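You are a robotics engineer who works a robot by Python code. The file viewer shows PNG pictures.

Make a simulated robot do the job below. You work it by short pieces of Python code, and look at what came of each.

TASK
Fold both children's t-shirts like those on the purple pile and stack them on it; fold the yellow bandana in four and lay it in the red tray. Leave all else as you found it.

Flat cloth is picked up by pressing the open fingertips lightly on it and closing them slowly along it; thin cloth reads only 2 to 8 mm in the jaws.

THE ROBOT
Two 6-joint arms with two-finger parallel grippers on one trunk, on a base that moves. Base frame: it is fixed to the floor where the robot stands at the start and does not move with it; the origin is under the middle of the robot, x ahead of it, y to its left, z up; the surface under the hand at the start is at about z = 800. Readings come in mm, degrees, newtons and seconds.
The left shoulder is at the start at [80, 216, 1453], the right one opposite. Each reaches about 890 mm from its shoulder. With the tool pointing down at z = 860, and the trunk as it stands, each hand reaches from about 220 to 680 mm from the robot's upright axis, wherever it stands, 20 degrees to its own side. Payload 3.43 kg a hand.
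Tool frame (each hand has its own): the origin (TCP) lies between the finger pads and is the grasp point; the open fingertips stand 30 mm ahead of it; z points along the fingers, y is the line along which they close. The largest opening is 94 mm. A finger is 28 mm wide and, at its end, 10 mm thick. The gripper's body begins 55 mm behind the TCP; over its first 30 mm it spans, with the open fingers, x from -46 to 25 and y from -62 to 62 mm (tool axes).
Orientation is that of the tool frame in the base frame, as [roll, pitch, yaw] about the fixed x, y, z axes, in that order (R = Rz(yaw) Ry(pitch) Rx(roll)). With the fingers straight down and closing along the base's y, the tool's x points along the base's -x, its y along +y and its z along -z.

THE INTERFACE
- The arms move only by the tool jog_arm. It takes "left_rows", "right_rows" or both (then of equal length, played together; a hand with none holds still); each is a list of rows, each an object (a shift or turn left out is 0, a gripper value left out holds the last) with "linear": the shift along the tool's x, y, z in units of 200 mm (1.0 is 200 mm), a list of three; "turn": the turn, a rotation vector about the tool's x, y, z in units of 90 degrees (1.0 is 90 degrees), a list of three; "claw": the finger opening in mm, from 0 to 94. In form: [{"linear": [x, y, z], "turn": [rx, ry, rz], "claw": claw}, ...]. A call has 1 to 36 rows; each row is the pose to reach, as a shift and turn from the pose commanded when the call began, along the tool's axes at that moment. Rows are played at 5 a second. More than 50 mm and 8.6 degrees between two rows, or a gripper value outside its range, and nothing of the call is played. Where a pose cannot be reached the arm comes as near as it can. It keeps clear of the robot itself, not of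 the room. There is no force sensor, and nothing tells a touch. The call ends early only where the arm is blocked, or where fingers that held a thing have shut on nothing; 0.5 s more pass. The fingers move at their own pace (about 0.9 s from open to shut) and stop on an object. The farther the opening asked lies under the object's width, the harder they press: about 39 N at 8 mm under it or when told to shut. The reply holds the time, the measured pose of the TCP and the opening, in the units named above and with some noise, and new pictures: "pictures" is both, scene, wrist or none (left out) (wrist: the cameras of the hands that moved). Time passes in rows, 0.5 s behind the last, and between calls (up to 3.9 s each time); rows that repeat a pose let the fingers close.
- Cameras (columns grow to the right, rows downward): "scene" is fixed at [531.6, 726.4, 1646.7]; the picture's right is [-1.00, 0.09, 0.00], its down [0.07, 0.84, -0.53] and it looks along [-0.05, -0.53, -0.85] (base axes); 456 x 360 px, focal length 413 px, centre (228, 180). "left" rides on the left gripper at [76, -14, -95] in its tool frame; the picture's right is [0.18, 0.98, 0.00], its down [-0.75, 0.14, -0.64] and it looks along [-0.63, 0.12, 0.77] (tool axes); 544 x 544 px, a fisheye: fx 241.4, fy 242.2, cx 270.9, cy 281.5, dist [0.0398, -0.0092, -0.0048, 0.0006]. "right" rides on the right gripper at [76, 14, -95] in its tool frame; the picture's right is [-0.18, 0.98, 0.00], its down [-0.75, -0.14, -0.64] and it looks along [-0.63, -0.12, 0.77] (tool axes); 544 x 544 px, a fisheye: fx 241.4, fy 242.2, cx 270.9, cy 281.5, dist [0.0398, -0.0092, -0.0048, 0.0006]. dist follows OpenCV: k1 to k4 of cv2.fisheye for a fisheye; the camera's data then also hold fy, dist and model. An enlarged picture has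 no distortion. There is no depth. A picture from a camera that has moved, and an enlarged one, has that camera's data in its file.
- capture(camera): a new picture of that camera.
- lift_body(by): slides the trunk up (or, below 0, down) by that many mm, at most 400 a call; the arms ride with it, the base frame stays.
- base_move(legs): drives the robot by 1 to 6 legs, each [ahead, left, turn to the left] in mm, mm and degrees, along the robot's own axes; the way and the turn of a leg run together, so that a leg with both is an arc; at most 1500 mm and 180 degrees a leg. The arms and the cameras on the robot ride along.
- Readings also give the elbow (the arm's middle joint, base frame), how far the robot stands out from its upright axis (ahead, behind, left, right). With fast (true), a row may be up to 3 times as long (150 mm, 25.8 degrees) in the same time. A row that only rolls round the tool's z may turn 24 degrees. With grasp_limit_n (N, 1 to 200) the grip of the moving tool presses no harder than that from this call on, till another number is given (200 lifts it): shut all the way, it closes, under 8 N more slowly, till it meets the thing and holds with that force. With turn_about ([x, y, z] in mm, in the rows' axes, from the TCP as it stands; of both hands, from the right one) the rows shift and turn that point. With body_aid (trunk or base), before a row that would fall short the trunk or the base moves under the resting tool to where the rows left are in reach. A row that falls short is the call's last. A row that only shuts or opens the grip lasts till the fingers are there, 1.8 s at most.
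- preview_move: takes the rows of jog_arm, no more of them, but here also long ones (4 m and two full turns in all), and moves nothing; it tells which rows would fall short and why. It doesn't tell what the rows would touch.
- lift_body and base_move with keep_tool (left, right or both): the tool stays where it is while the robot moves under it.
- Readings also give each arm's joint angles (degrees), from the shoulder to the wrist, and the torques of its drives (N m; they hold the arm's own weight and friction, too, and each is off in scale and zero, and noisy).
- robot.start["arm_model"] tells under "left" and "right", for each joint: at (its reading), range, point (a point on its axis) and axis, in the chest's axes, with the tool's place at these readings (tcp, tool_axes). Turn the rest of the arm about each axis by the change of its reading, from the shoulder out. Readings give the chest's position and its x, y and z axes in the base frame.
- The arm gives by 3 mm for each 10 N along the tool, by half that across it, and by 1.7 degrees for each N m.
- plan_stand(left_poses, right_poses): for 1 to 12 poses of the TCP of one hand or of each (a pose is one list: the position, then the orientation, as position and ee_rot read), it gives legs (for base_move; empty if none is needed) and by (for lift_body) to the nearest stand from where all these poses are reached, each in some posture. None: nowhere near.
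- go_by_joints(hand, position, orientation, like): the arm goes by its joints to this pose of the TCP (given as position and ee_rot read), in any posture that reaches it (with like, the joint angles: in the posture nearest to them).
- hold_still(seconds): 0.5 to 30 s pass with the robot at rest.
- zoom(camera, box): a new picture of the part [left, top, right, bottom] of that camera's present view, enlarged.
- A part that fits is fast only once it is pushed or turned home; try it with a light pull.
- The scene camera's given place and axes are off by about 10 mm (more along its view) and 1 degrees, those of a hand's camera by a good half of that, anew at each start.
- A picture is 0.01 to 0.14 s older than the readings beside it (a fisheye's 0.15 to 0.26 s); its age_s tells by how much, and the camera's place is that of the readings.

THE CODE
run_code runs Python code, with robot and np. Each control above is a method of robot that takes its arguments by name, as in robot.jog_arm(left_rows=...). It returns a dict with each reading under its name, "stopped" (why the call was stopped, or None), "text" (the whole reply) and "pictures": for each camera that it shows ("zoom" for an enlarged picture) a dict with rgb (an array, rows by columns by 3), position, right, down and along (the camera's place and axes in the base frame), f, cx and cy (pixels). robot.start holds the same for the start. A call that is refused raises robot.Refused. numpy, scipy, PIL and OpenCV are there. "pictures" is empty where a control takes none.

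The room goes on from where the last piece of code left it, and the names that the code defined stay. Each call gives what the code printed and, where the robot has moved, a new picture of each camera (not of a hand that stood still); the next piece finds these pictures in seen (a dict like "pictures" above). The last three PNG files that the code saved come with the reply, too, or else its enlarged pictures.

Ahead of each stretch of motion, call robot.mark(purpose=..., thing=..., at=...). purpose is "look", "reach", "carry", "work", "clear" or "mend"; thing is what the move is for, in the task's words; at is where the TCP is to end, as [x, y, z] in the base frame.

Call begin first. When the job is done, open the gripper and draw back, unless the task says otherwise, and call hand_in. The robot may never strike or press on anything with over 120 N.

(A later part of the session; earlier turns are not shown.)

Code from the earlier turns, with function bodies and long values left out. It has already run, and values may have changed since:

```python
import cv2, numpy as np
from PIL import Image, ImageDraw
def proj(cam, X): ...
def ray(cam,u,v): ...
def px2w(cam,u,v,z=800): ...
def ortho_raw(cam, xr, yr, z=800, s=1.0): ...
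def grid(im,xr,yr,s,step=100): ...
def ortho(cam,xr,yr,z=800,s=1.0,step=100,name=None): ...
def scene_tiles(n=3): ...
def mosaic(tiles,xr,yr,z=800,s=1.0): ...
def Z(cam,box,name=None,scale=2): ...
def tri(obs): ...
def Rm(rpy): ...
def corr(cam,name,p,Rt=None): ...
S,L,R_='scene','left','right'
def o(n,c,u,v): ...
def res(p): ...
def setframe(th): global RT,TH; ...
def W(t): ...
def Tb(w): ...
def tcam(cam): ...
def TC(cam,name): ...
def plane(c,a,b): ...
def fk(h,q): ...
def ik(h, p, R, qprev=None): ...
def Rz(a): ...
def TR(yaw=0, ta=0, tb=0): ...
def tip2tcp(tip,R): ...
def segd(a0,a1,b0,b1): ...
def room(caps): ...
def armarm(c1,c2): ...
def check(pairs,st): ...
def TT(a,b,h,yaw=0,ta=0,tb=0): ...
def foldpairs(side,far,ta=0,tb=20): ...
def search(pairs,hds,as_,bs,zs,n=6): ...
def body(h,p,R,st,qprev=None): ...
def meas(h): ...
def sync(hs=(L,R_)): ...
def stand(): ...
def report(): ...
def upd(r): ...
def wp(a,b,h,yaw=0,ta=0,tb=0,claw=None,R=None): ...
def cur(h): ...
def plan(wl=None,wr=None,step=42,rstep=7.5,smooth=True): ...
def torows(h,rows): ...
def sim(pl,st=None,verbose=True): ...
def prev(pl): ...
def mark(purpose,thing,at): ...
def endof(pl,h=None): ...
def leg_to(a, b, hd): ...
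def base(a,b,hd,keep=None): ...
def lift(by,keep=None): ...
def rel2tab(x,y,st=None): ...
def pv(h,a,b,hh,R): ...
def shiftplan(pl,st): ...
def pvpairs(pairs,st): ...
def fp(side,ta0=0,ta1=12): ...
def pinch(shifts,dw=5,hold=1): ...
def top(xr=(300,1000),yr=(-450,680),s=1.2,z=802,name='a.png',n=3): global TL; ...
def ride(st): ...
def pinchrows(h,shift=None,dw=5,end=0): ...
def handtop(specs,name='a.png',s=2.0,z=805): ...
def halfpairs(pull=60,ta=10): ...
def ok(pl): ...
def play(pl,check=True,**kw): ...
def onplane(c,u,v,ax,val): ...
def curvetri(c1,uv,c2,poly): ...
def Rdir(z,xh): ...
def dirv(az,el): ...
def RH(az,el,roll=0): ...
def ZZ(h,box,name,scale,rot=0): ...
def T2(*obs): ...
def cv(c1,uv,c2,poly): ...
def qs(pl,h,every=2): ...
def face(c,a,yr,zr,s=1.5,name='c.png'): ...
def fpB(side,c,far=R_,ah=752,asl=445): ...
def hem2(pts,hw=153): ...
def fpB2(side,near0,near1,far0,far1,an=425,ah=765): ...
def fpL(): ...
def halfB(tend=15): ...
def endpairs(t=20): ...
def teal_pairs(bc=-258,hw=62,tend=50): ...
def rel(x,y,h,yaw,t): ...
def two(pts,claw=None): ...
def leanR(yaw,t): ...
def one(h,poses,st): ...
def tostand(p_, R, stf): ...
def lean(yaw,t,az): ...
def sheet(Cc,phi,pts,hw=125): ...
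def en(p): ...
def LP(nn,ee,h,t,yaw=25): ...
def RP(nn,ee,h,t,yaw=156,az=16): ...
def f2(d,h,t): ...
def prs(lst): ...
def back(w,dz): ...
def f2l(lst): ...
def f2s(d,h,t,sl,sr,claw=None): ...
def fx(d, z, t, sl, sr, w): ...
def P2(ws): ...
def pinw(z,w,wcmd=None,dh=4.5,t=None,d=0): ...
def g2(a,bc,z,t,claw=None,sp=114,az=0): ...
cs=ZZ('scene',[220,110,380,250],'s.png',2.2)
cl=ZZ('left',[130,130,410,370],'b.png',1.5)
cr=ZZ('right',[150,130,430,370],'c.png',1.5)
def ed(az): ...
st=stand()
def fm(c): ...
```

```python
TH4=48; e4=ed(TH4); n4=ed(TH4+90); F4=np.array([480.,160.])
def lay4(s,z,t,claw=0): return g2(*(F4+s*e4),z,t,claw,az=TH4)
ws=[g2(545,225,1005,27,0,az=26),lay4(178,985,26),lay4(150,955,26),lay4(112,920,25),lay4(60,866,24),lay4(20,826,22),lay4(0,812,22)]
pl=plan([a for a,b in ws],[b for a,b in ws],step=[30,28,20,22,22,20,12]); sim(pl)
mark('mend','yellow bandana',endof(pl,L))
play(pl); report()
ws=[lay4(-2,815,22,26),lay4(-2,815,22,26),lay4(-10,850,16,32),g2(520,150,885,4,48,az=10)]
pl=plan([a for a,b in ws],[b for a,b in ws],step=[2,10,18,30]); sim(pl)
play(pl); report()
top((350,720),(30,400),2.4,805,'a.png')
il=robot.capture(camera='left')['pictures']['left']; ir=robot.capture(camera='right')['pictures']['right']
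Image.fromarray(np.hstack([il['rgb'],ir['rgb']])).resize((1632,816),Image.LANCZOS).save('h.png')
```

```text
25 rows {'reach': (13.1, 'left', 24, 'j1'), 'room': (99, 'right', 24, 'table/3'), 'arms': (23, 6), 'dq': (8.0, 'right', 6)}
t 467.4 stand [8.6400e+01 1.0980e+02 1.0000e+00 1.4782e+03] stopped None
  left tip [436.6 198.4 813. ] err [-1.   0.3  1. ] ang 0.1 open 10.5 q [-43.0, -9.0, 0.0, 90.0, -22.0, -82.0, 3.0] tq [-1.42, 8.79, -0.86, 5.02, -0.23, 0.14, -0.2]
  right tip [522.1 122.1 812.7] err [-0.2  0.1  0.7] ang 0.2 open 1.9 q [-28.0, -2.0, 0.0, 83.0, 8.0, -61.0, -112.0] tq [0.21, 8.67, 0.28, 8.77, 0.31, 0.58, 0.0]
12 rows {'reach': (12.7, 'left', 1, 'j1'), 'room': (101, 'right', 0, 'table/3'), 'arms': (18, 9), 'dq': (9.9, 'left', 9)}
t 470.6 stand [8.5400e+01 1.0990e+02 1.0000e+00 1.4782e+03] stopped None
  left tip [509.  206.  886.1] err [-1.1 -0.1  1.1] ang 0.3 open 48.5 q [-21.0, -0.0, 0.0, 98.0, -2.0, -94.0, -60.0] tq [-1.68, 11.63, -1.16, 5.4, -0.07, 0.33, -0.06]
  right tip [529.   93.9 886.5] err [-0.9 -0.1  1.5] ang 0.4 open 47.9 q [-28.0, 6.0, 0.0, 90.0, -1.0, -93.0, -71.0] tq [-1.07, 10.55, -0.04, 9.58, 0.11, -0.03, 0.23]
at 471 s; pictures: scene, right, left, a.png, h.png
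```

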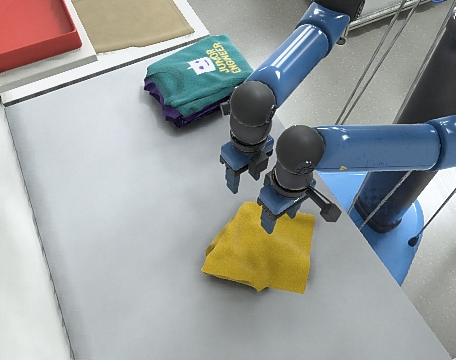

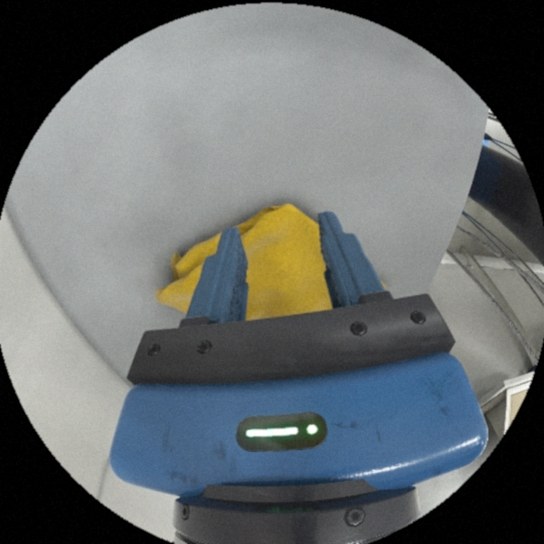

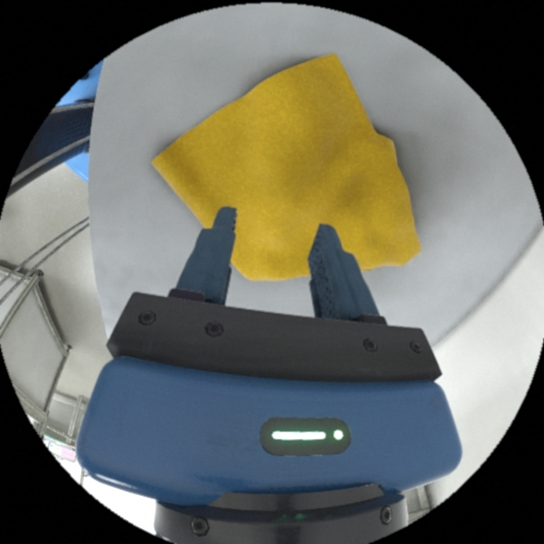

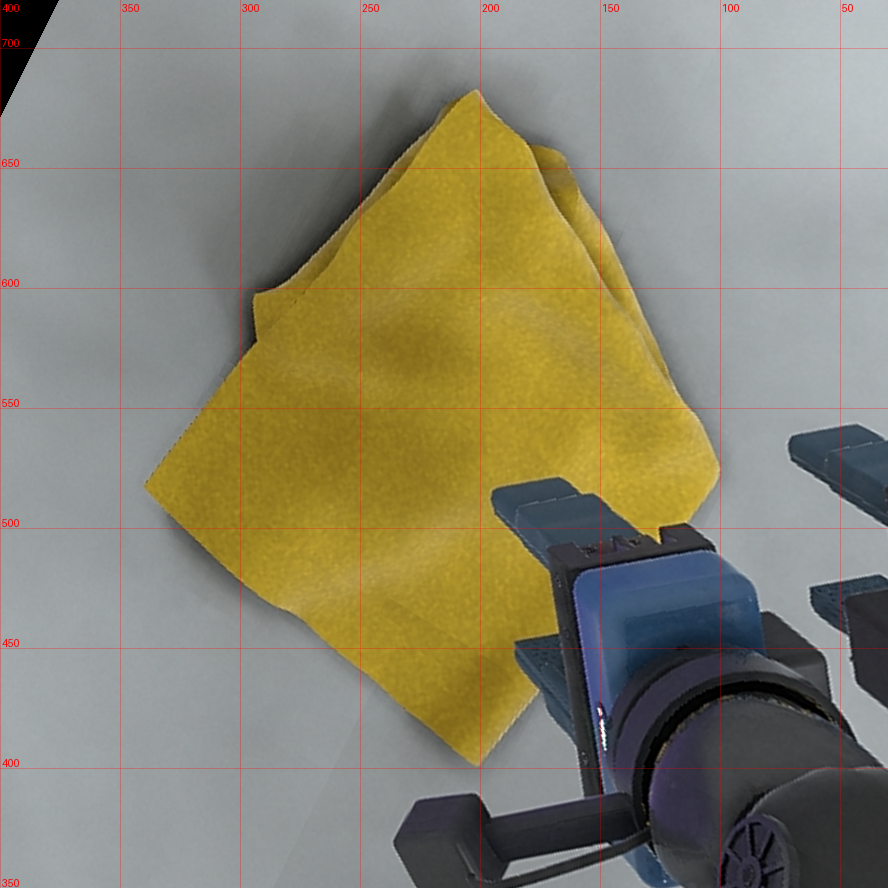

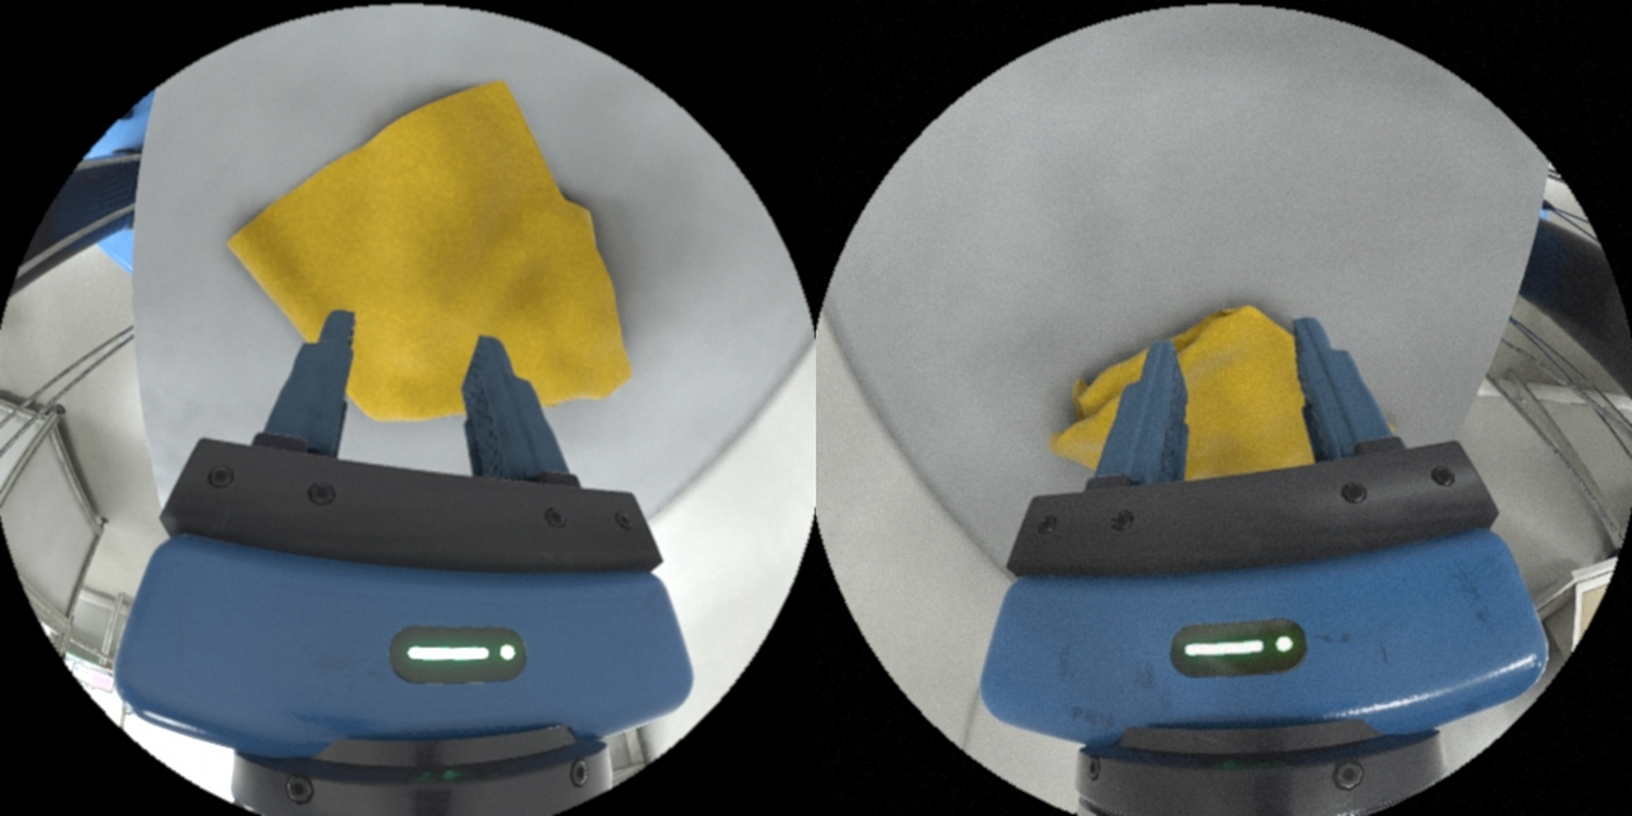

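```python
cs=ZZ('scene',[190,195,300,300],'s.png',2.4)
cr=ZZ('right',[140,190,320,330],'c.png',2.2)
cl=ZZ('left',[220,110,440,300],'b.png',1.8)
```

```text
at 471 s; pictures: s.png, c.png, b.png
```

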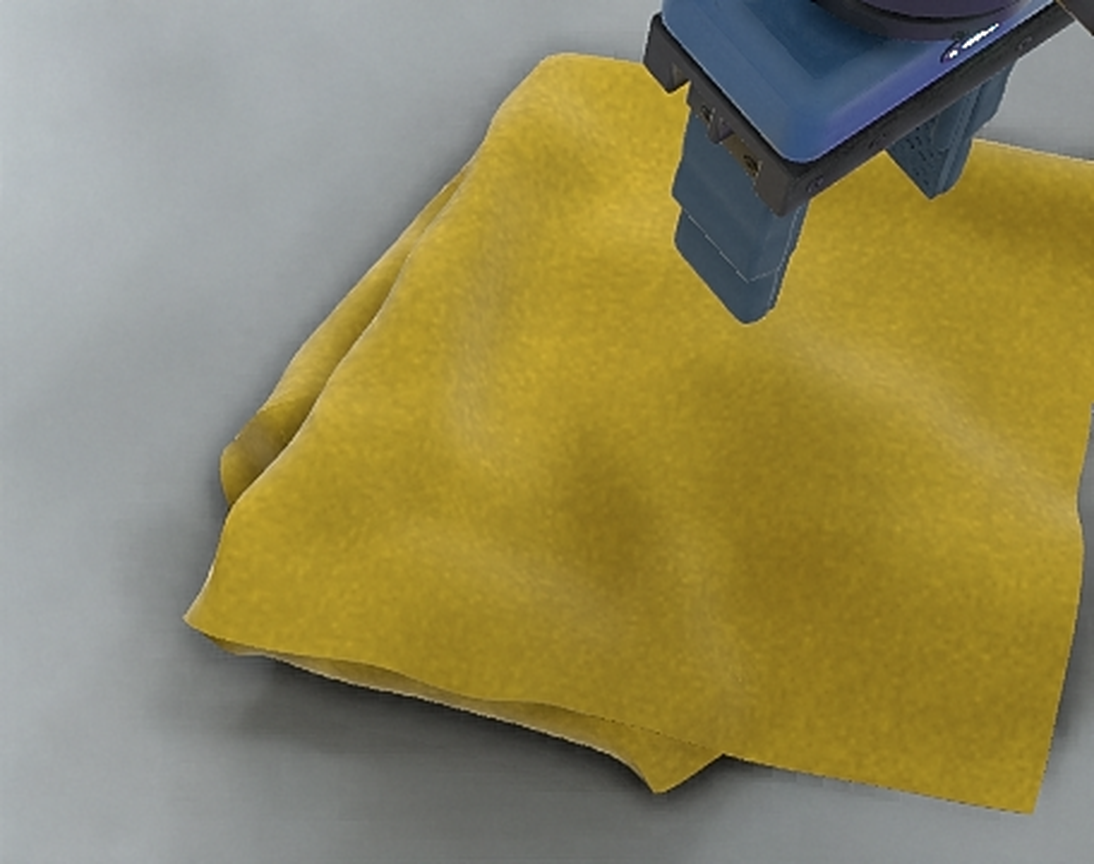

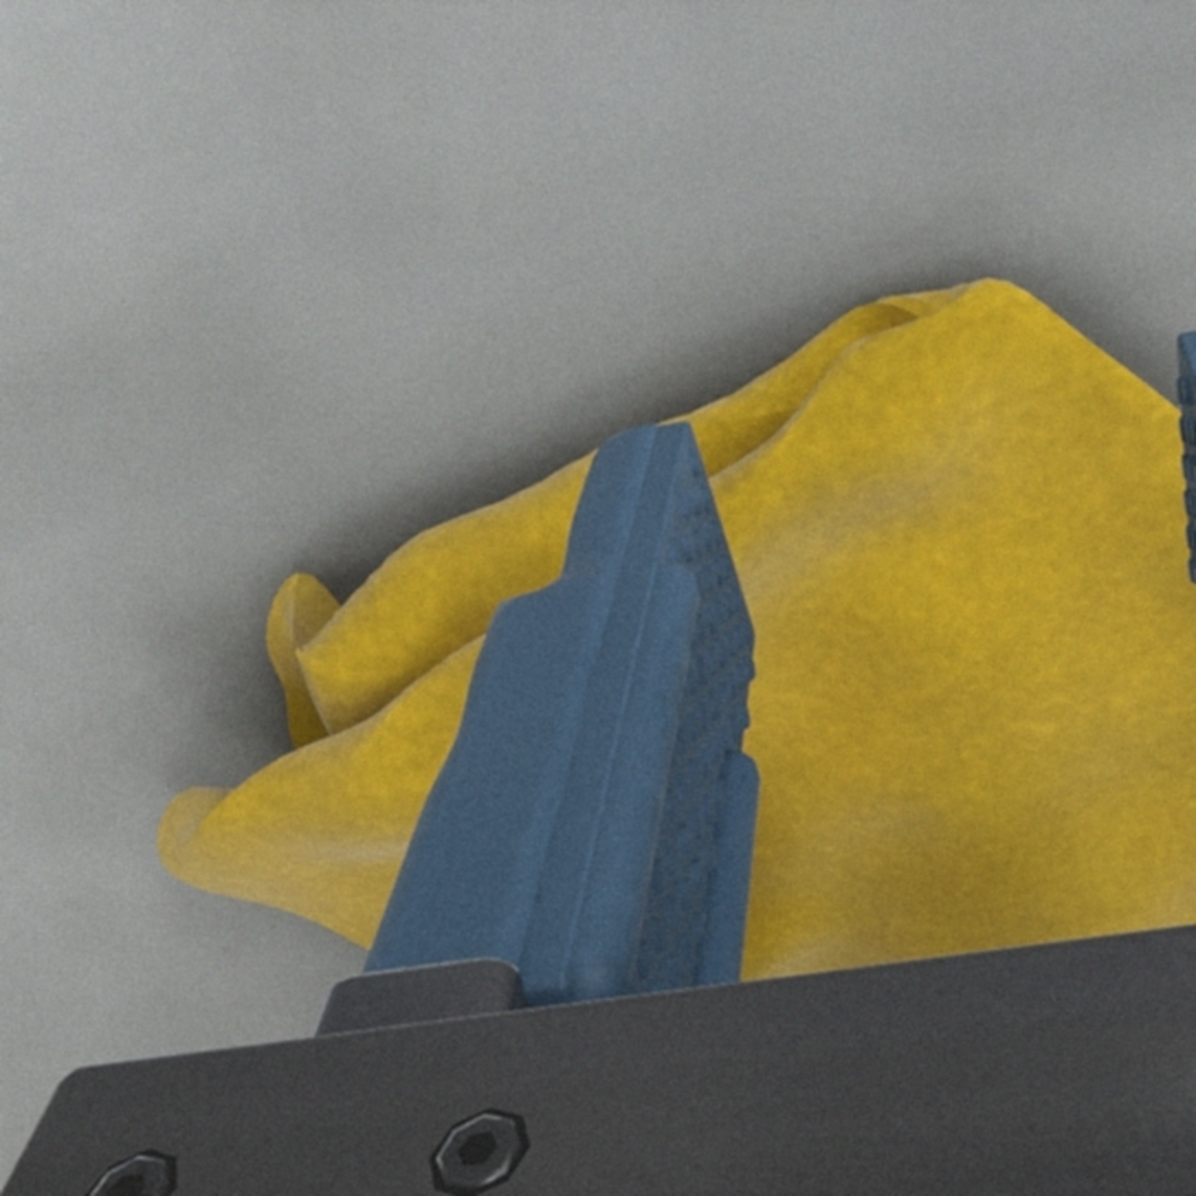

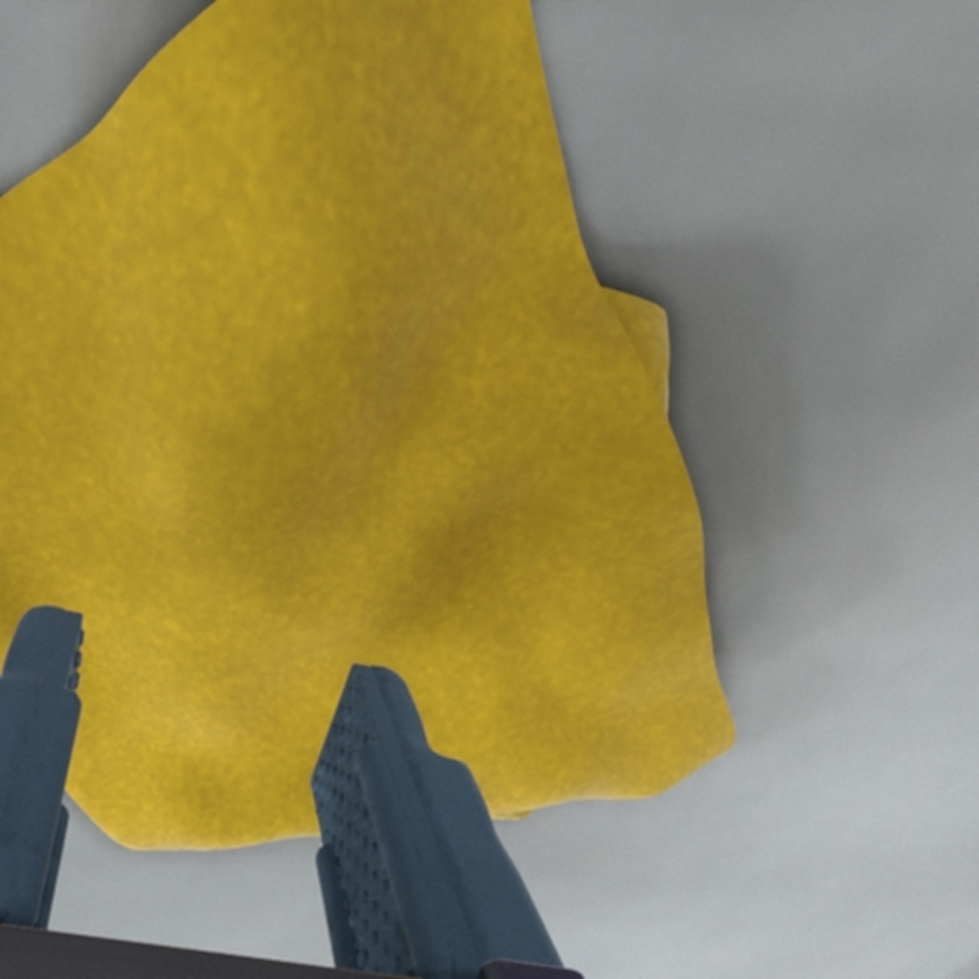

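```python
def pz(a,b,z,yaw,t=0,az=0,claw=None): return (np.array([a,b,z],float),lean(yaw,t,az),claw)
def seq(Cc,fa,yr0,dl=0):
    f=ed(fa); l=ed(fa+90); Cc=np.array(Cc,float); yl=3+(fa+42); yr=yr0-90+(fa+42)
    H=lambda s,z,t:(pz(*(Cc+s*f+133*l),z,yl,t,dl),pz(*(Cc+s*f-133*l),z,yr,t,dl))
    out=[(pz(530,470,900,0),pz(520,300,800,yr0+2)),(pz(517,295,800,3),pz(420,170,940,yr0-45,15,20)),H(-90,1150,40),H(-40,1080,35),H(87,940,20),H(-33,802,0)]
    out.append(g2(*(Cc-10*f),800,0,az=fa+90)); 
    return out
st=stand()
for yr0 in(3,183):
  for Cc in([545,190],[560,230]):
    for s_ in(st,(40,190,0,1440),(0,190,0,1400),(40,190,-15,1440)):
        q=seq(Cc,-42,yr0); print(yr0,Cc,np.round(s_),[float(check(P2([w]),s_)[0]) for w in q],[check(P2([w]),s_)[3] for w in q])
```

```text
3 [545, 190] [8.500e+01 1.100e+02 1.000e+00 1.478e+03] [-15.4, 4.4, -17.8, -4.1, 27.9, 17.4, 20.6] [71, 39, 43, 58, 107, 102, 24]
3 [545, 190] [  40  190    0 1440] [10.2, 16.3, -5.1, 2.2, 22.7, 25.5, 28.1] [66, 66, 71, 79, 108, 102, 22]
3 [545, 190] [   0  190    0 1400] [5.7, 9.3, -9.1, 2.6, 16.4, 19.0, 22.8] [66, 62, 71, 76, 108, 102, 20]
3 [545, 190] [  40  190  -15 1440] [-19.8, 9.1, -6.1, 6.8, 24.1, 18.7, -7.3] [71, 60, 66, 74, 108, 102, 24]
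3 [560, 230] [8.500e+01 1.100e+02 1.000e+00 1.478e+03] [-15.4, 4.4, -17.1, -5.3, 25.2, 14.1, -5.6] [71, 39, 27, 41, 99, 102, 24]
3 [560, 230] [  40  190    0 1440] [10.2, 16.3, -3.2, 8.1, 22.6, 26.1, 16.4] [66, 66, 60, 68, 108, 102, 24]
3 [560, 230] [   0  190    0 1400] [5.7, 9.3, -7.6, 2.6, 16.9, 20.1, 9.8] [66, 62, 62, 66, 108, 102, 23]
3 [560, 230] [  40  190  -15 1440] [-19.8, 9.1, -9.2, 2.3, 24.7, 14.5, -31.0] [71, 60, 55, 60, 103, 102, 24]
183 [545, 190] [8.500e+01 1.100e+02 1.000e+00 1.478e+03] [-15.4, 4.4, -17.8, -4.1, 27.9, 17.4, 20.6] [71, 44, 96, 118, 137, 130, 24]
183 [545, 190] [  40  190    0 1440] [10.2, 16.3, -5.1, 2.2, 22.7, 25.5, 28.1] [66, 59, 123, 133, 137, 137, 22]
183 [545, 190] [   0  190    0 1400] [5.7, 9.3, -9.1, 2.6, 16.4, 19.0, 22.8] [66, 57, 122, 130, 137, 137, 20]
183 [545, 190] [  40  190  -15 1440] [-19.8, 9.1, -6.1, 6.8, 24.1, 18.7, -7.3] [71, 56, 120, 129, 137, 137, 24]
183 [560, 230] [8.500e+01 1.100e+02 1.000e+00 1.478e+03] [-15.4, 4.4, -17.1, -5.3, 25.2, 14.1, -5.6] [71, 44, 66, 104, 135, 119, 24]
183 [560, 230] [  40  190    0 1440] [10.2, 16.3, -3.2, 8.1, 22.6, 26.1, 16.4] [66, 59, 116, 125, 137, 137, 24]
183 [560, 230] [   0  190    0 1400] [5.7, 9.3, -7.6, 2.6, 16.9, 20.1, 9.8] [66, 57, 116, 123, 137, 137, 23]
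183 [560, 230] [  40  190  -15 1440] [-19.8, 9.1, -9.2, 2.3, 24.7, 14.5, -31.0] [71, 56, 104, 119, 137, 129, 24]
at 471 s; pictures: none, as the robot has not moved
```

```python
def seq2(Cc,fa,yl0,yr0,dl=0):
    f=ed(fa); l=ed(fa+90); Cc=np.array(Cc,float); yl=yl0+132+fa; yr=yr0-138+fa
    H=lambda s,z,t:(pz(*(Cc+s*f+133*l),z,yl,t,dl),pz(*(Cc+s*f-133*l),z,yr,t,dl))
    out=[(pz(530,470,900,yl0),pz(520,300,800,yr0+2)),(pz(517,295,800,yl0),pz(430,170,935,yr0-45,15,20)),H(100,1150,45),H(50,1080,38),H(-87,935,10),H(33,802,0)]
    out.append(g2(*(Cc+10*f),800,0,az=fa+90 if fa<0 else fa-90)); 
    return out
for fa,yl0,yr0 in((-42,3,183),(-42,183,183),(45,183,183),(45,3,183),(45,183,3)):
  for Cc in([545,190],):
    for s_ in((40,190,0,1440),(70,190,0,1478),(70,170,0,1450)):
        q=seq2(Cc,fa,yl0,yr0); print(fa,yl0,yr0,Cc,np.round(s_),[float(check(P2([w]),s_)[0]) for w in q],[check(P2([w]),s_)[3] for w in q])
s_=(70,190,0,1478)
for fa,yl0,yr0 in((-42,3,183),(45,183,183)):
  for w in P2(seq2([545,190],fa,yl0,yr0)): print([np.round(body(h,*x,s_)[0]).astype(int).tolist() for h,x in zip((L,R_),w)])
print([j['range'] for j in robot.start['arm_model']['left']['joints']] if 'joints' in robot.start['arm_model']['left'] else robot.start['arm_model']['left'].keys())
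```

```text
-42 3 183 [545, 190] [  40  190    0 1440] [10.2, 17.3, 2.0, 6.0, 10.0, -7.2, 29.2] [67, 57, 124, 127, 134, 137, 20]
-42 3 183 [545, 190] [  70  190    0 1478] [14.7, 17.9, 1.0, 6.6, 14.9, -7.7, 28.9] [67, 58, 125, 127, 134, 137, 22]
-42 3 183 [545, 190] [  70  170    0 1450] [10.8, 14.9, -1.0, 4.2, 11.3, 13.8, 29.2] [67, 54, 123, 126, 129, 137, 23]
-42 183 183 [545, 190] [  40  190    0 1440] [-2.1, 10.6, 2.0, 6.0, 10.0, -7.2, 29.2] [65, 57, 124, 128, 134, 142, 20]
-42 183 183 [545, 190] [  70  190    0 1478] [-1.4, 11.8, 1.0, 6.6, 14.9, -7.7, 28.9] [65, 58, 126, 132, 141, 142, 22]
-42 183 183 [545, 190] [  70  170    0 1450] [1.5, 8.9, -1.0, 4.2, 11.3, 13.8, 29.2] [65, 54, 123, 126, 129, 142, 23]
45 183 183 [545, 190] [  40  190    0 1440] [-2.1, 10.6, 0.6, 5.2, 9.9, -11.5, 29.3] [65, 57, 118, 122, 126, 142, 23]
45 183 183 [545, 190] [  70  190    0 1478] [-1.4, 11.8, -0.2, 5.9, 13.4, -11.8, 29.3] [65, 58, 120, 125, 132, 142, 24]
45 183 183 [545, 190] [  70  170    0 1450] [1.5, 8.9, -3.7, 1.3, 12.3, 1.1, 26.8] [65, 54, 121, 126, 135, 142, 22]
45 3 183 [545, 190] [  40  190    0 1440] [10.2, 17.3, -0.9, 5.2, 9.9, -11.5, 29.3] [67, 57, 125, 128, 128, 137, 23]
45 3 183 [545, 190] [  70  190    0 1478] [14.7, 17.9, -0.2, 5.9, 13.4, -11.8, 29.3] [67, 58, 128, 133, 132, 137, 24]
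45 3 183 [545, 190] [  70  170    0 1450] [10.8, 14.9, -3.7, 1.3, 12.3, 1.1, 26.8] [67, 54, 129, 134, 138, 137, 22]
45 183 3 [545, 190] [  40  190    0 1440] [-2.1, 10.6, 0.6, 5.2, 9.9, -11.5, 29.3] [65, 63, 118, 122, 126, 137, 23]
45 183 3 [545, 190] [  70  190    0 1478] [-1.4, 11.8, -0.2, 5.9, 13.4, -11.8, 29.3] [65, 67, 120, 125, 132, 137, 24]
45 183 3 [545, 190] [  70  170    0 1450] [1.5, 8.9, -3.7, 1.3, 12.3, 1.1, 26.8] [65, 59, 121, 126, 134, 137, 22]
[[10, 5, 0, 95, 0, -99, -7], [-41, 29, 0, 41, 0, -70, -144]]
[[-17, 6, 0, 75, 0, -81, 20], [-38, -11, 0, 116, -5, -91, -101]]
[[-25, 20, 0, 108, -17, -86, 113], [-13, -10, 0, 146, -9, -91, 6]]
[[-22, 13, 0, 109, -13, -85, 112], [-23, -17, 0, 140, -14, -88, 16]]
[[-9, 5, 0, 100, -2, -95, 102], [-41, -14, 0, 119, -7, -98, 37]]
[[-15, 44, 0, 13, 0, -57, 108], [-16, 0, 0, 83, 0, -82, 13]]
[[-27, 10, 0, 70, 0, -80, -15], [-21, 25, 0, 48, 0, -73, -117]]
[[10, 5, 0, 95, 0, -99, 173], [-41, 29, 0, 41, 0, -70, -144]]
[[-17, 6, 0, 75, 0, -81, -160], [-38, -11, 0, 116, -5, -91, -101]]
[[-14, -12, 0, 147, -10, -91, 10], [-26, 21, 0, 107, -18, -86, -70]]
[[-24, -18, 0, 141, -15, -88, 20], [-22, 13, 0, 108, -14, -85, -71]]
[[-43, -13, 0, 119, -7, -98, 41], [-9, 6, 0, 99, -2, -95, -81]]
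[[-17, -1, 0, 84, 0, -83, 17], [-16, 44, 0, 13, 0, -57, -74]]
[[-21, 24, 0, 50, 0, -73, -114], [-27, 10, 0, 70, 0, -80, -18]]
dict_keys(['at', 'range', 'point', 'axis', 'slides', 'tcp', 'tool_axes'])
at 471 s; pictures: none, as the robot has not moved
```

```python
def seq3(Cc,fa,yl0=3,yr0=183,dl=None,th=42):
    dl=fa/2 if dl is None else dl
    f=ed(fa); l=ed(fa+90); Cc=np.array(Cc,float); yl=yl0+132+fa; yr=yr0-138+fa
    H=lambda s,z,t:(pz(*(Cc+s*f+133*l),z,yl,t,dl),pz(*(Cc+s*f-133*l),z,yr,t,dl))
    out=[(pz(530,470,900,yl0),pz(520,300,800,yr0+2)),(pz(517,295,800,yl0),pz(430,170,935,yr0-45,15,20)),H(110,1150,th),H(50,1080,th-8),H(-87,935,10),H(33,802,0)]
    out.append(g2(*(Cc+10*f),800,0,az=fa+90,sp=140)); out.append(g2(*(Cc+10*f),990,20,az=fa+70,sp=140))
    return out
res=[]
for fa in(-15,-25,-35):
  for Cc in([530,150],[530,200],[530,250]):
    q=P2(seq3(Cc,fa))
    for s_ in((40,140,0,1420),(40,190,0,1420),(40,190,0,1450),(70,150,0,1450),(70,190,0,1478),(10,190,0,1400)):
        c=check(q,s_); res.append((min(c[0]*3,c[3]),fa,Cc,s_,fm(c)))
res.sort(key=lambda x:-x[0])
for r in res[:10]: print(r[1:])
```

```text
(-35, [530, 200], (70, 190, 0, 1478), (7.1, 98.0, 'table/3', 40.0))
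(-35, [530, 250], (40, 190, 0, 1450), (7.0, 98.0, 'table/3', 44.0))
(-35, [530, 250], (70, 190, 0, 1478), (6.3, 98.0, 'table/3', 46.0))
(-35, [530, 200], (40, 190, 0, 1450), (5.8, 98.0, 'table/3', 37.0))
(-35, [530, 200], (70, 150, 0, 1450), (5.5, 98.0, 'table/3', 43.0))
(-25, [530, 200], (70, 190, 0, 1478), (5.4, 98.0, 'table/3', 30.0))
(-35, [530, 150], (70, 190, 0, 1478), (4.7, 98.0, 'table/3', 32.0))
(-25, [530, 150], (70, 190, 0, 1478), (4.4, 98.0, 'table/3', 21.0))
(-25, [530, 250], (70, 150, 0, 1450), (4.0, 98.0, 'table/3', 41.0))
(-35, [530, 150], (70, 150, 0, 1450), (4.0, 98.0, 'table/3', 36.0))
at 471 s; pictures: none, as the robot has not moved
```

```python
s_=(75,190,0,1478)
for th in(36,42,48):
    q=P2(seq3([535,205],-32,th=th)); print(th,[float(check([w],s_)[0]) for w in q],[check([w],s_)[3] for w in q])
cs=ZZ('scene',[250,245,330,305],'s.png',2.2); cl=ZZ('left',[260,35,400,175],'b.png',1.6)
```

```text
36 [14.3, 17.3, 6.2, 7.9, 14.3, 20.4, 22.1, 8.1] [67, 59, 129, 132, 136, 137, 38, 50]
42 [14.3, 17.3, 8.4, 11.7, 14.3, 20.4, 22.1, 8.1] [67, 59, 128, 130, 136, 137, 38, 50]
48 [14.3, 17.3, 7.9, 11.5, 14.3, 20.4, 22.1, 8.1] [67, 59, 126, 128, 136, 137, 38, 50]
at 471 s; pictures: s.png, b.png
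```

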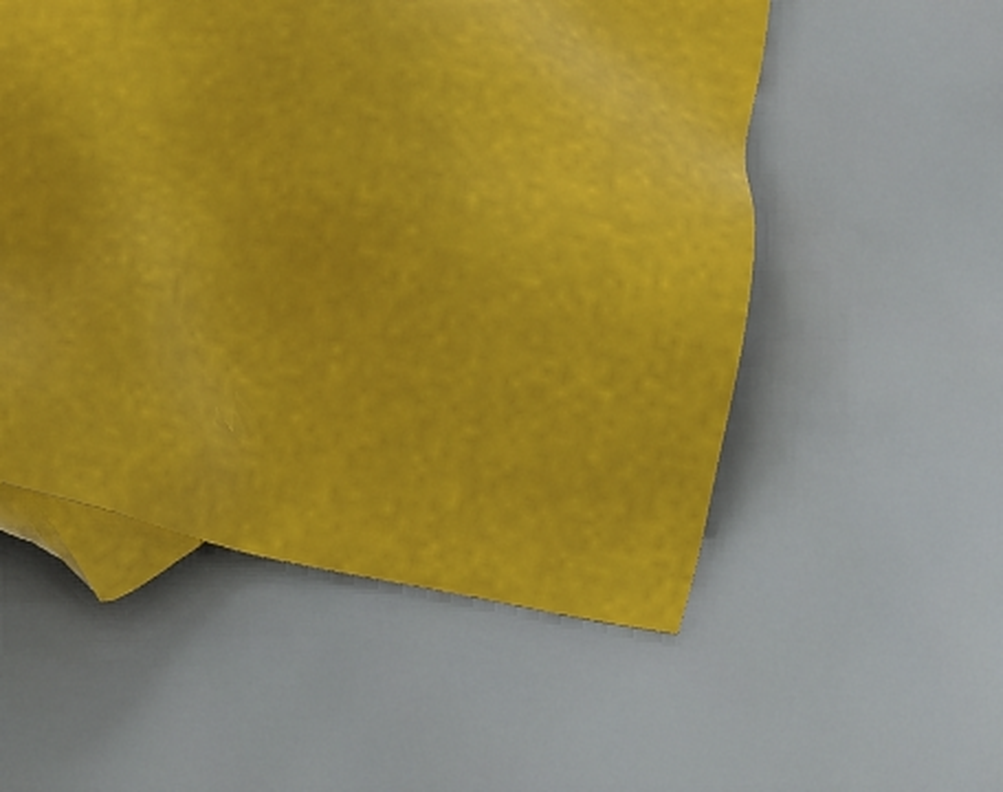

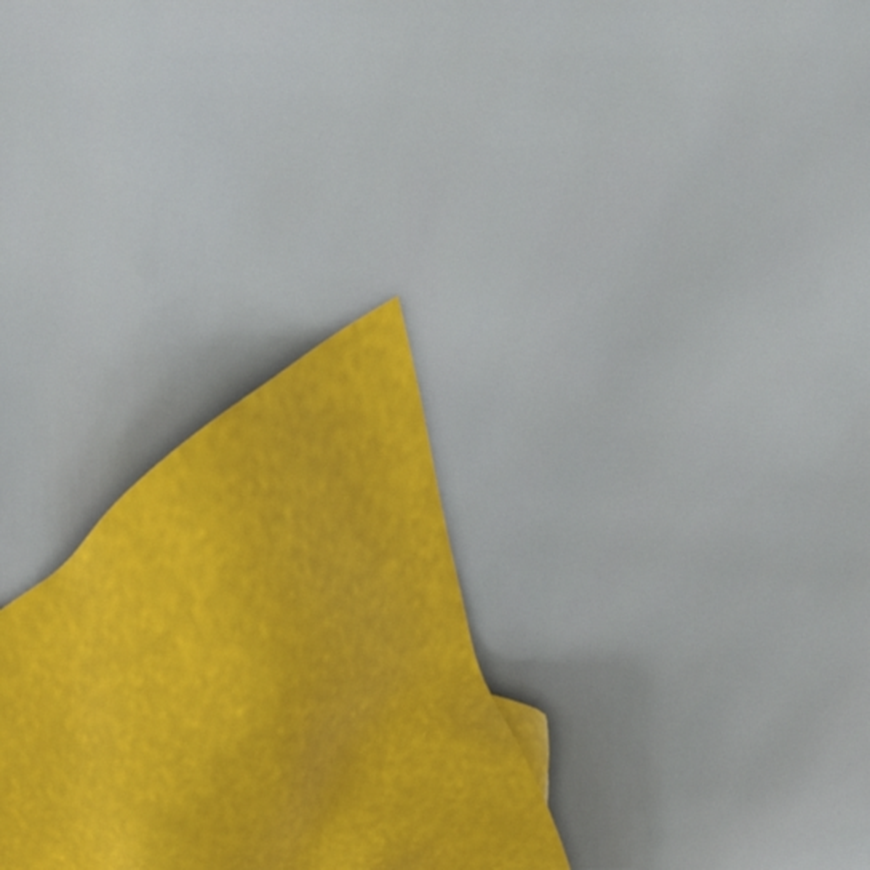

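```python
TCn=T2((cs,680,633),(cl,398,296)); print(TCn, T2((cs,108,601),(cl,547,713)))
print([cv(cl,uv,cs,[(752,215),(750,290),(730,400),(705,530),(682,630)]) for uv in((300,358),(200,428),(120,497))])
c=TCn[0][:2]; d5=ed(96); PT=c-41*d5; print(PT)
mark('mend','yellow bandana',[*PT,800])
base(75,190,0); report()
wl=[pz(520,390,895,-45,0,0,44),pz(530,470,890,3,0,0,40)]
wr=[pz(535,230,880,140,0,0,44),pz(*PT,850,186,0,0,40)]
pl=plan(wl,wr,step=[32,26]); sim(pl)
play(pl); report()
handtop([('right',(440,620),(220,400))],'a.png',s=4.5,z=803)
```

```text
(array([515.4, 339.9, 799.8]), array([0.2, 0.2])) (array([596.1, 295. , 803.4]), array([0.5, 0.5]))
[(array([499.8, 323.6, 806.3]), np.float64(0.0)), (array([485.1, 309.3, 795. ]), np.float64(0.0)), (array([471.8, 291.7, 804.8]), np.float64(0.0))]
[519.68566699 299.12460229]
t 472.3 stand [7.6200e+01 1.9550e+02 1.0000e-01 1.4782e+03] stopped None
  left tip [500.9 284.2 885.9] err [0. 0. 0.] ang 0.0 open 48.5 q [-21.0, -1.0, 0.0, 98.0, -2.0, -94.0, -60.0] tq [-1.44, 11.72, -0.85, 5.42, -0.02, 0.22, -0.13]
  right tip [519.1 171.8 886.2] err [0. 0. 0.] ang 0.0 open 47.9 q [-29.0, 6.0, 0.0, 90.0, -1.0, -93.0, -70.0] tq [-0.29, 10.92, -0.23, 8.88, 0.09, -0.03, 0.2]
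13 rows {'reach': (14.8, 'right', 12, 'j1'), 'room': (119, 'left', 12, 'left wall/4'), 'arms': (34, 0), 'dq': (6.1, 'right', 1)}
t 476.4 stand [7.6600e+01 1.9260e+02 1.0000e-01 1.4782e+03] stopped None
  left tip [529.9 469.  891. ] err [-0.1 -1.   1. ] ang 0.2 open 39.7 q [9.0, 3.0, 0.0, 95.0, 0.0, -98.0, -6.0] tq [-1.3, 12.62, -1.46, 5.23, 0.01, -0.04, -0.19]
  right tip [518.9 298.2 851.1] err [-0.7 -1.   1.1] ang 0.3 open 38.9 q [-41.0, 22.0, 0.0, 61.0, 0.0, -84.0, -145.0] tq [-0.96, 14.64, 0.15, 8.7, 0.14, -0.16, 0.21]
at 476 s; pictures: scene, right, left, a.png
```

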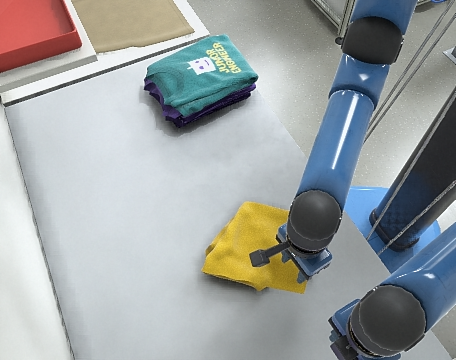

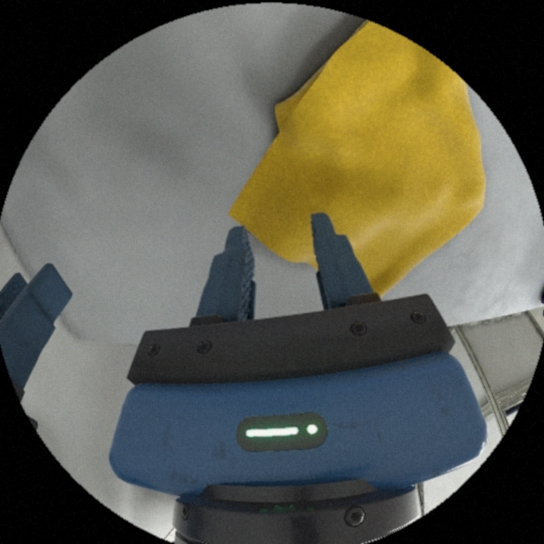

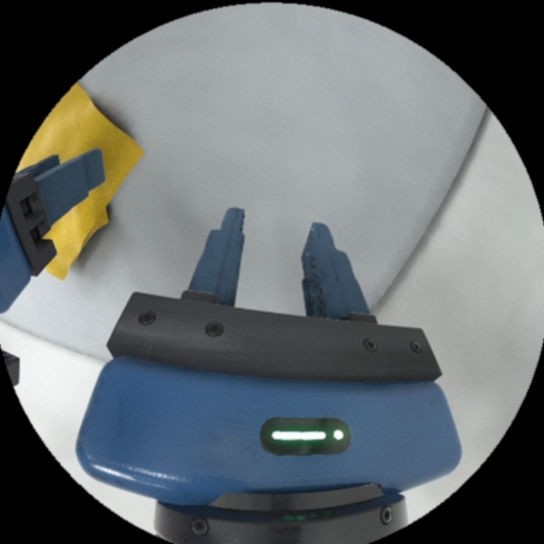

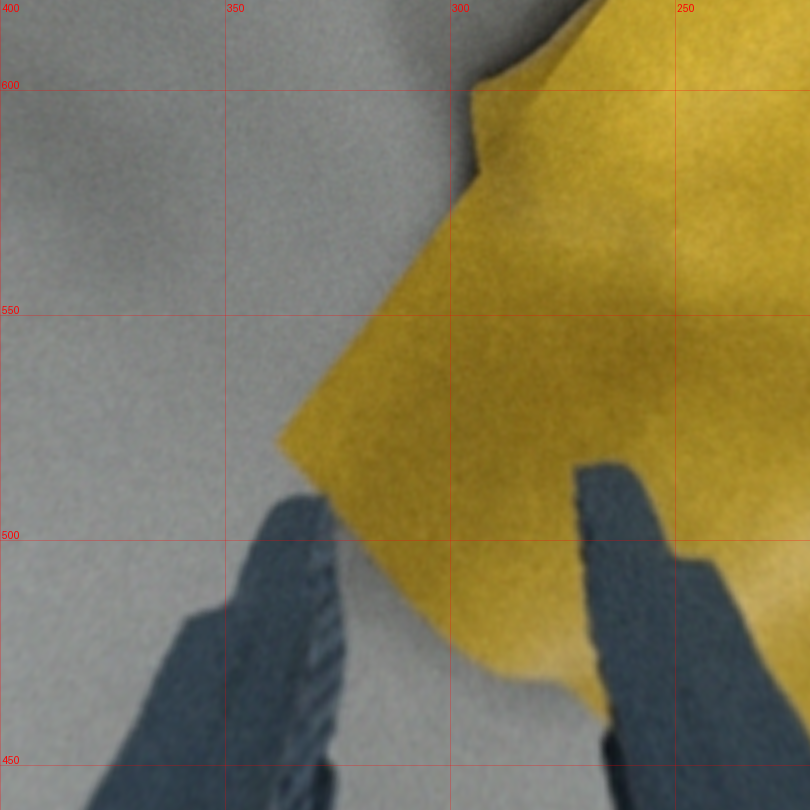

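```python
PT=np.array([523,298.5])
wr=[pz(*PT,812,186,-2.5,96,40),pz(*PT,796.6,186,-2.5,96,40)]
pl=plan(None,wr,step=[18,6]); sim(pl)
play(pl); report()
pinch({R_:np.r_[-d5,0]}); report()
cr=ZZ('right',[170,110,390,330],'c.png',1.5)
```

```text
6 rows {'reach': (13.8, 'right', 2, 'j1'), 'room': (94, 'right', 5, 'table/3'), 'arms': (60, 5), 'dq': (5.2, 'right', 1)}
t 477.8 stand [  74.1  191.8    0.  1478.5] stopped None
  left tip [528.6 468.5 891.3] err [-1.5 -1.5  1.3] ang 0.2 open 39.7 q [9.0, 4.0, 0.0, 94.0, 0.0, -98.0, -6.0] tq [-1.44, 13.4, -0.86, 5.31, 0.03, 0.17, -0.15]
  right tip [523.  298.3 802.3] err [-0.  -0.4  5.7] ang 0.3 open 38.9 q [-42.0, 29.0, 0.0, 41.0, -2.0, -71.0, -143.0] tq [-0.49, 12.94, -0.58, 4.42, 0.23, 0.62, 0.14]
t 480.2 stand [7.5400e+01 1.9300e+02 1.0000e-01 1.4782e+03] stopped None
  left tip [529.1 469.4 890.9] err [-0.9 -0.6  0.9] ang 0.2 open 39.7 q [9.0, 4.0, 0.0, 94.0, 0.0, -98.0, -6.0] tq [-1.59, 13.73, -0.93, 5.51, 0.04, 0.04, -0.13]
  right tip [525.9 282.9 802.8] err [1.  2.2 6.2] ang 0.2 open 3.8 q [-40.0, 26.0, 0.0, 46.0, -2.0, -73.0, -145.0] tq [1.1, 9.5, 0.08, 3.39, -0.07, -0.22, 0.13]
at 480 s; pictures: scene, right, c.png
```

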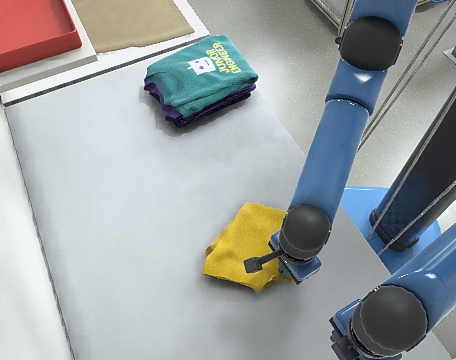

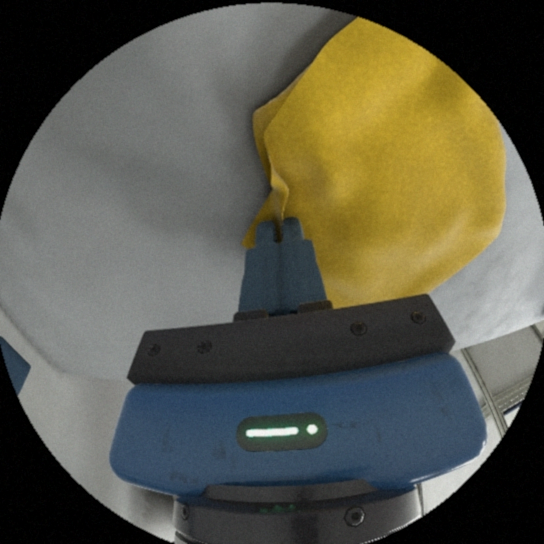

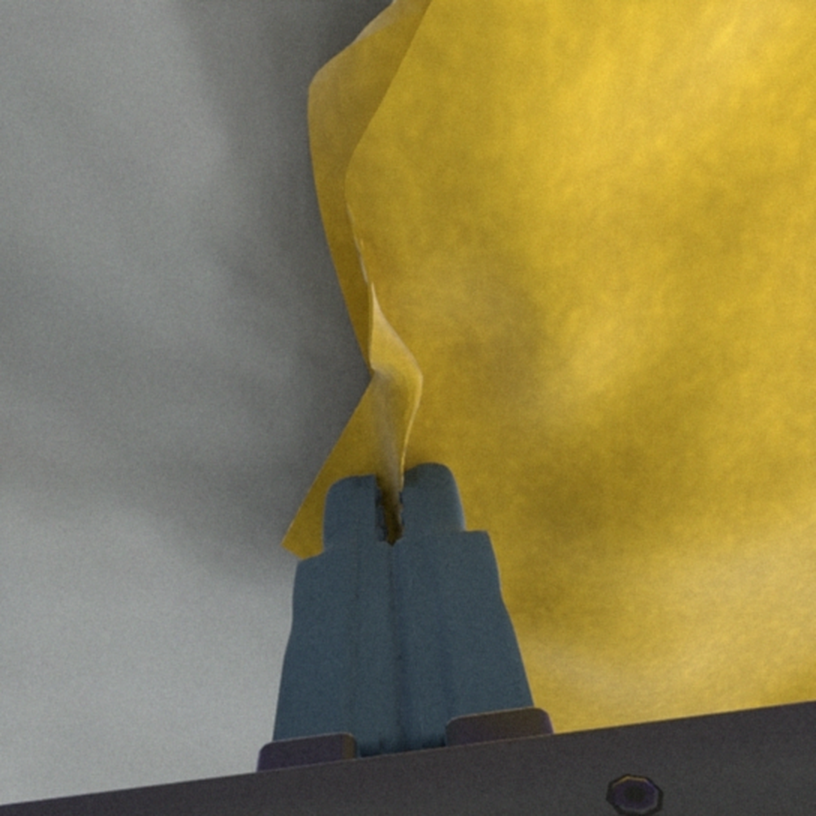

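```python
wr=[pz(523,279,820,185,0,20,0),pz(495,243,885,168,7,20,0),pz(445,180,930,140,15,20,0)]
wl=[pz(530,468,890,3,0,0,40),pz(525,440,888,3,0,0,40),pz(515,385,880,3,0,0,40)]
pl=plan(wl,wr,step=[14,24,28]); sim(pl)
play(pl); report()
top((350,720),(30,400),2.4,803,'a.png')
il=robot.capture(camera='left')['pictures']['left']; ir=robot.capture(camera='right')['pictures']['right']
Image.fromarray(np.hstack([il['rgb'],ir['rgb']])).resize((1632,816),Image.LANCZOS).save('h.png')
handtop([('left',(400,700),(140,400))],'b.png',s=3.2,z=803)
```

```text
10 rows {'reach': (16.2, 'right', 0, 'j1'), 'room': (105, 'right', 0, 'table/3'), 'arms': (79, 3), 'dq': (8.8, 'right', 3)}
t 482.8 stand [7.6900e+01 1.9300e+02 1.0000e-01 1.4782e+03] stopped None
  left tip [514.3 384.2 880.2] err [-0.7 -0.8  0.2] ang 0.2 open 39.7 q [-4.0, 0.0, 0.0, 96.0, 0.0, -96.0, 7.0] tq [-0.98, 11.74, -0.93, 5.24, 0.13, 0.03, -0.18]
  right tip [444.8 179.1 931. ] err [-0.3 -0.9  1. ] ang 0.3 open 2.1 q [-38.0, -10.0, 0.0, 114.0, -5.0, -90.0, -102.0] tq [-1.0, 5.37, -0.18, 9.67, 0.03, 0.18, 0.12]
at 483 s; pictures: scene, right, left, a.png, h.png, b.png
```

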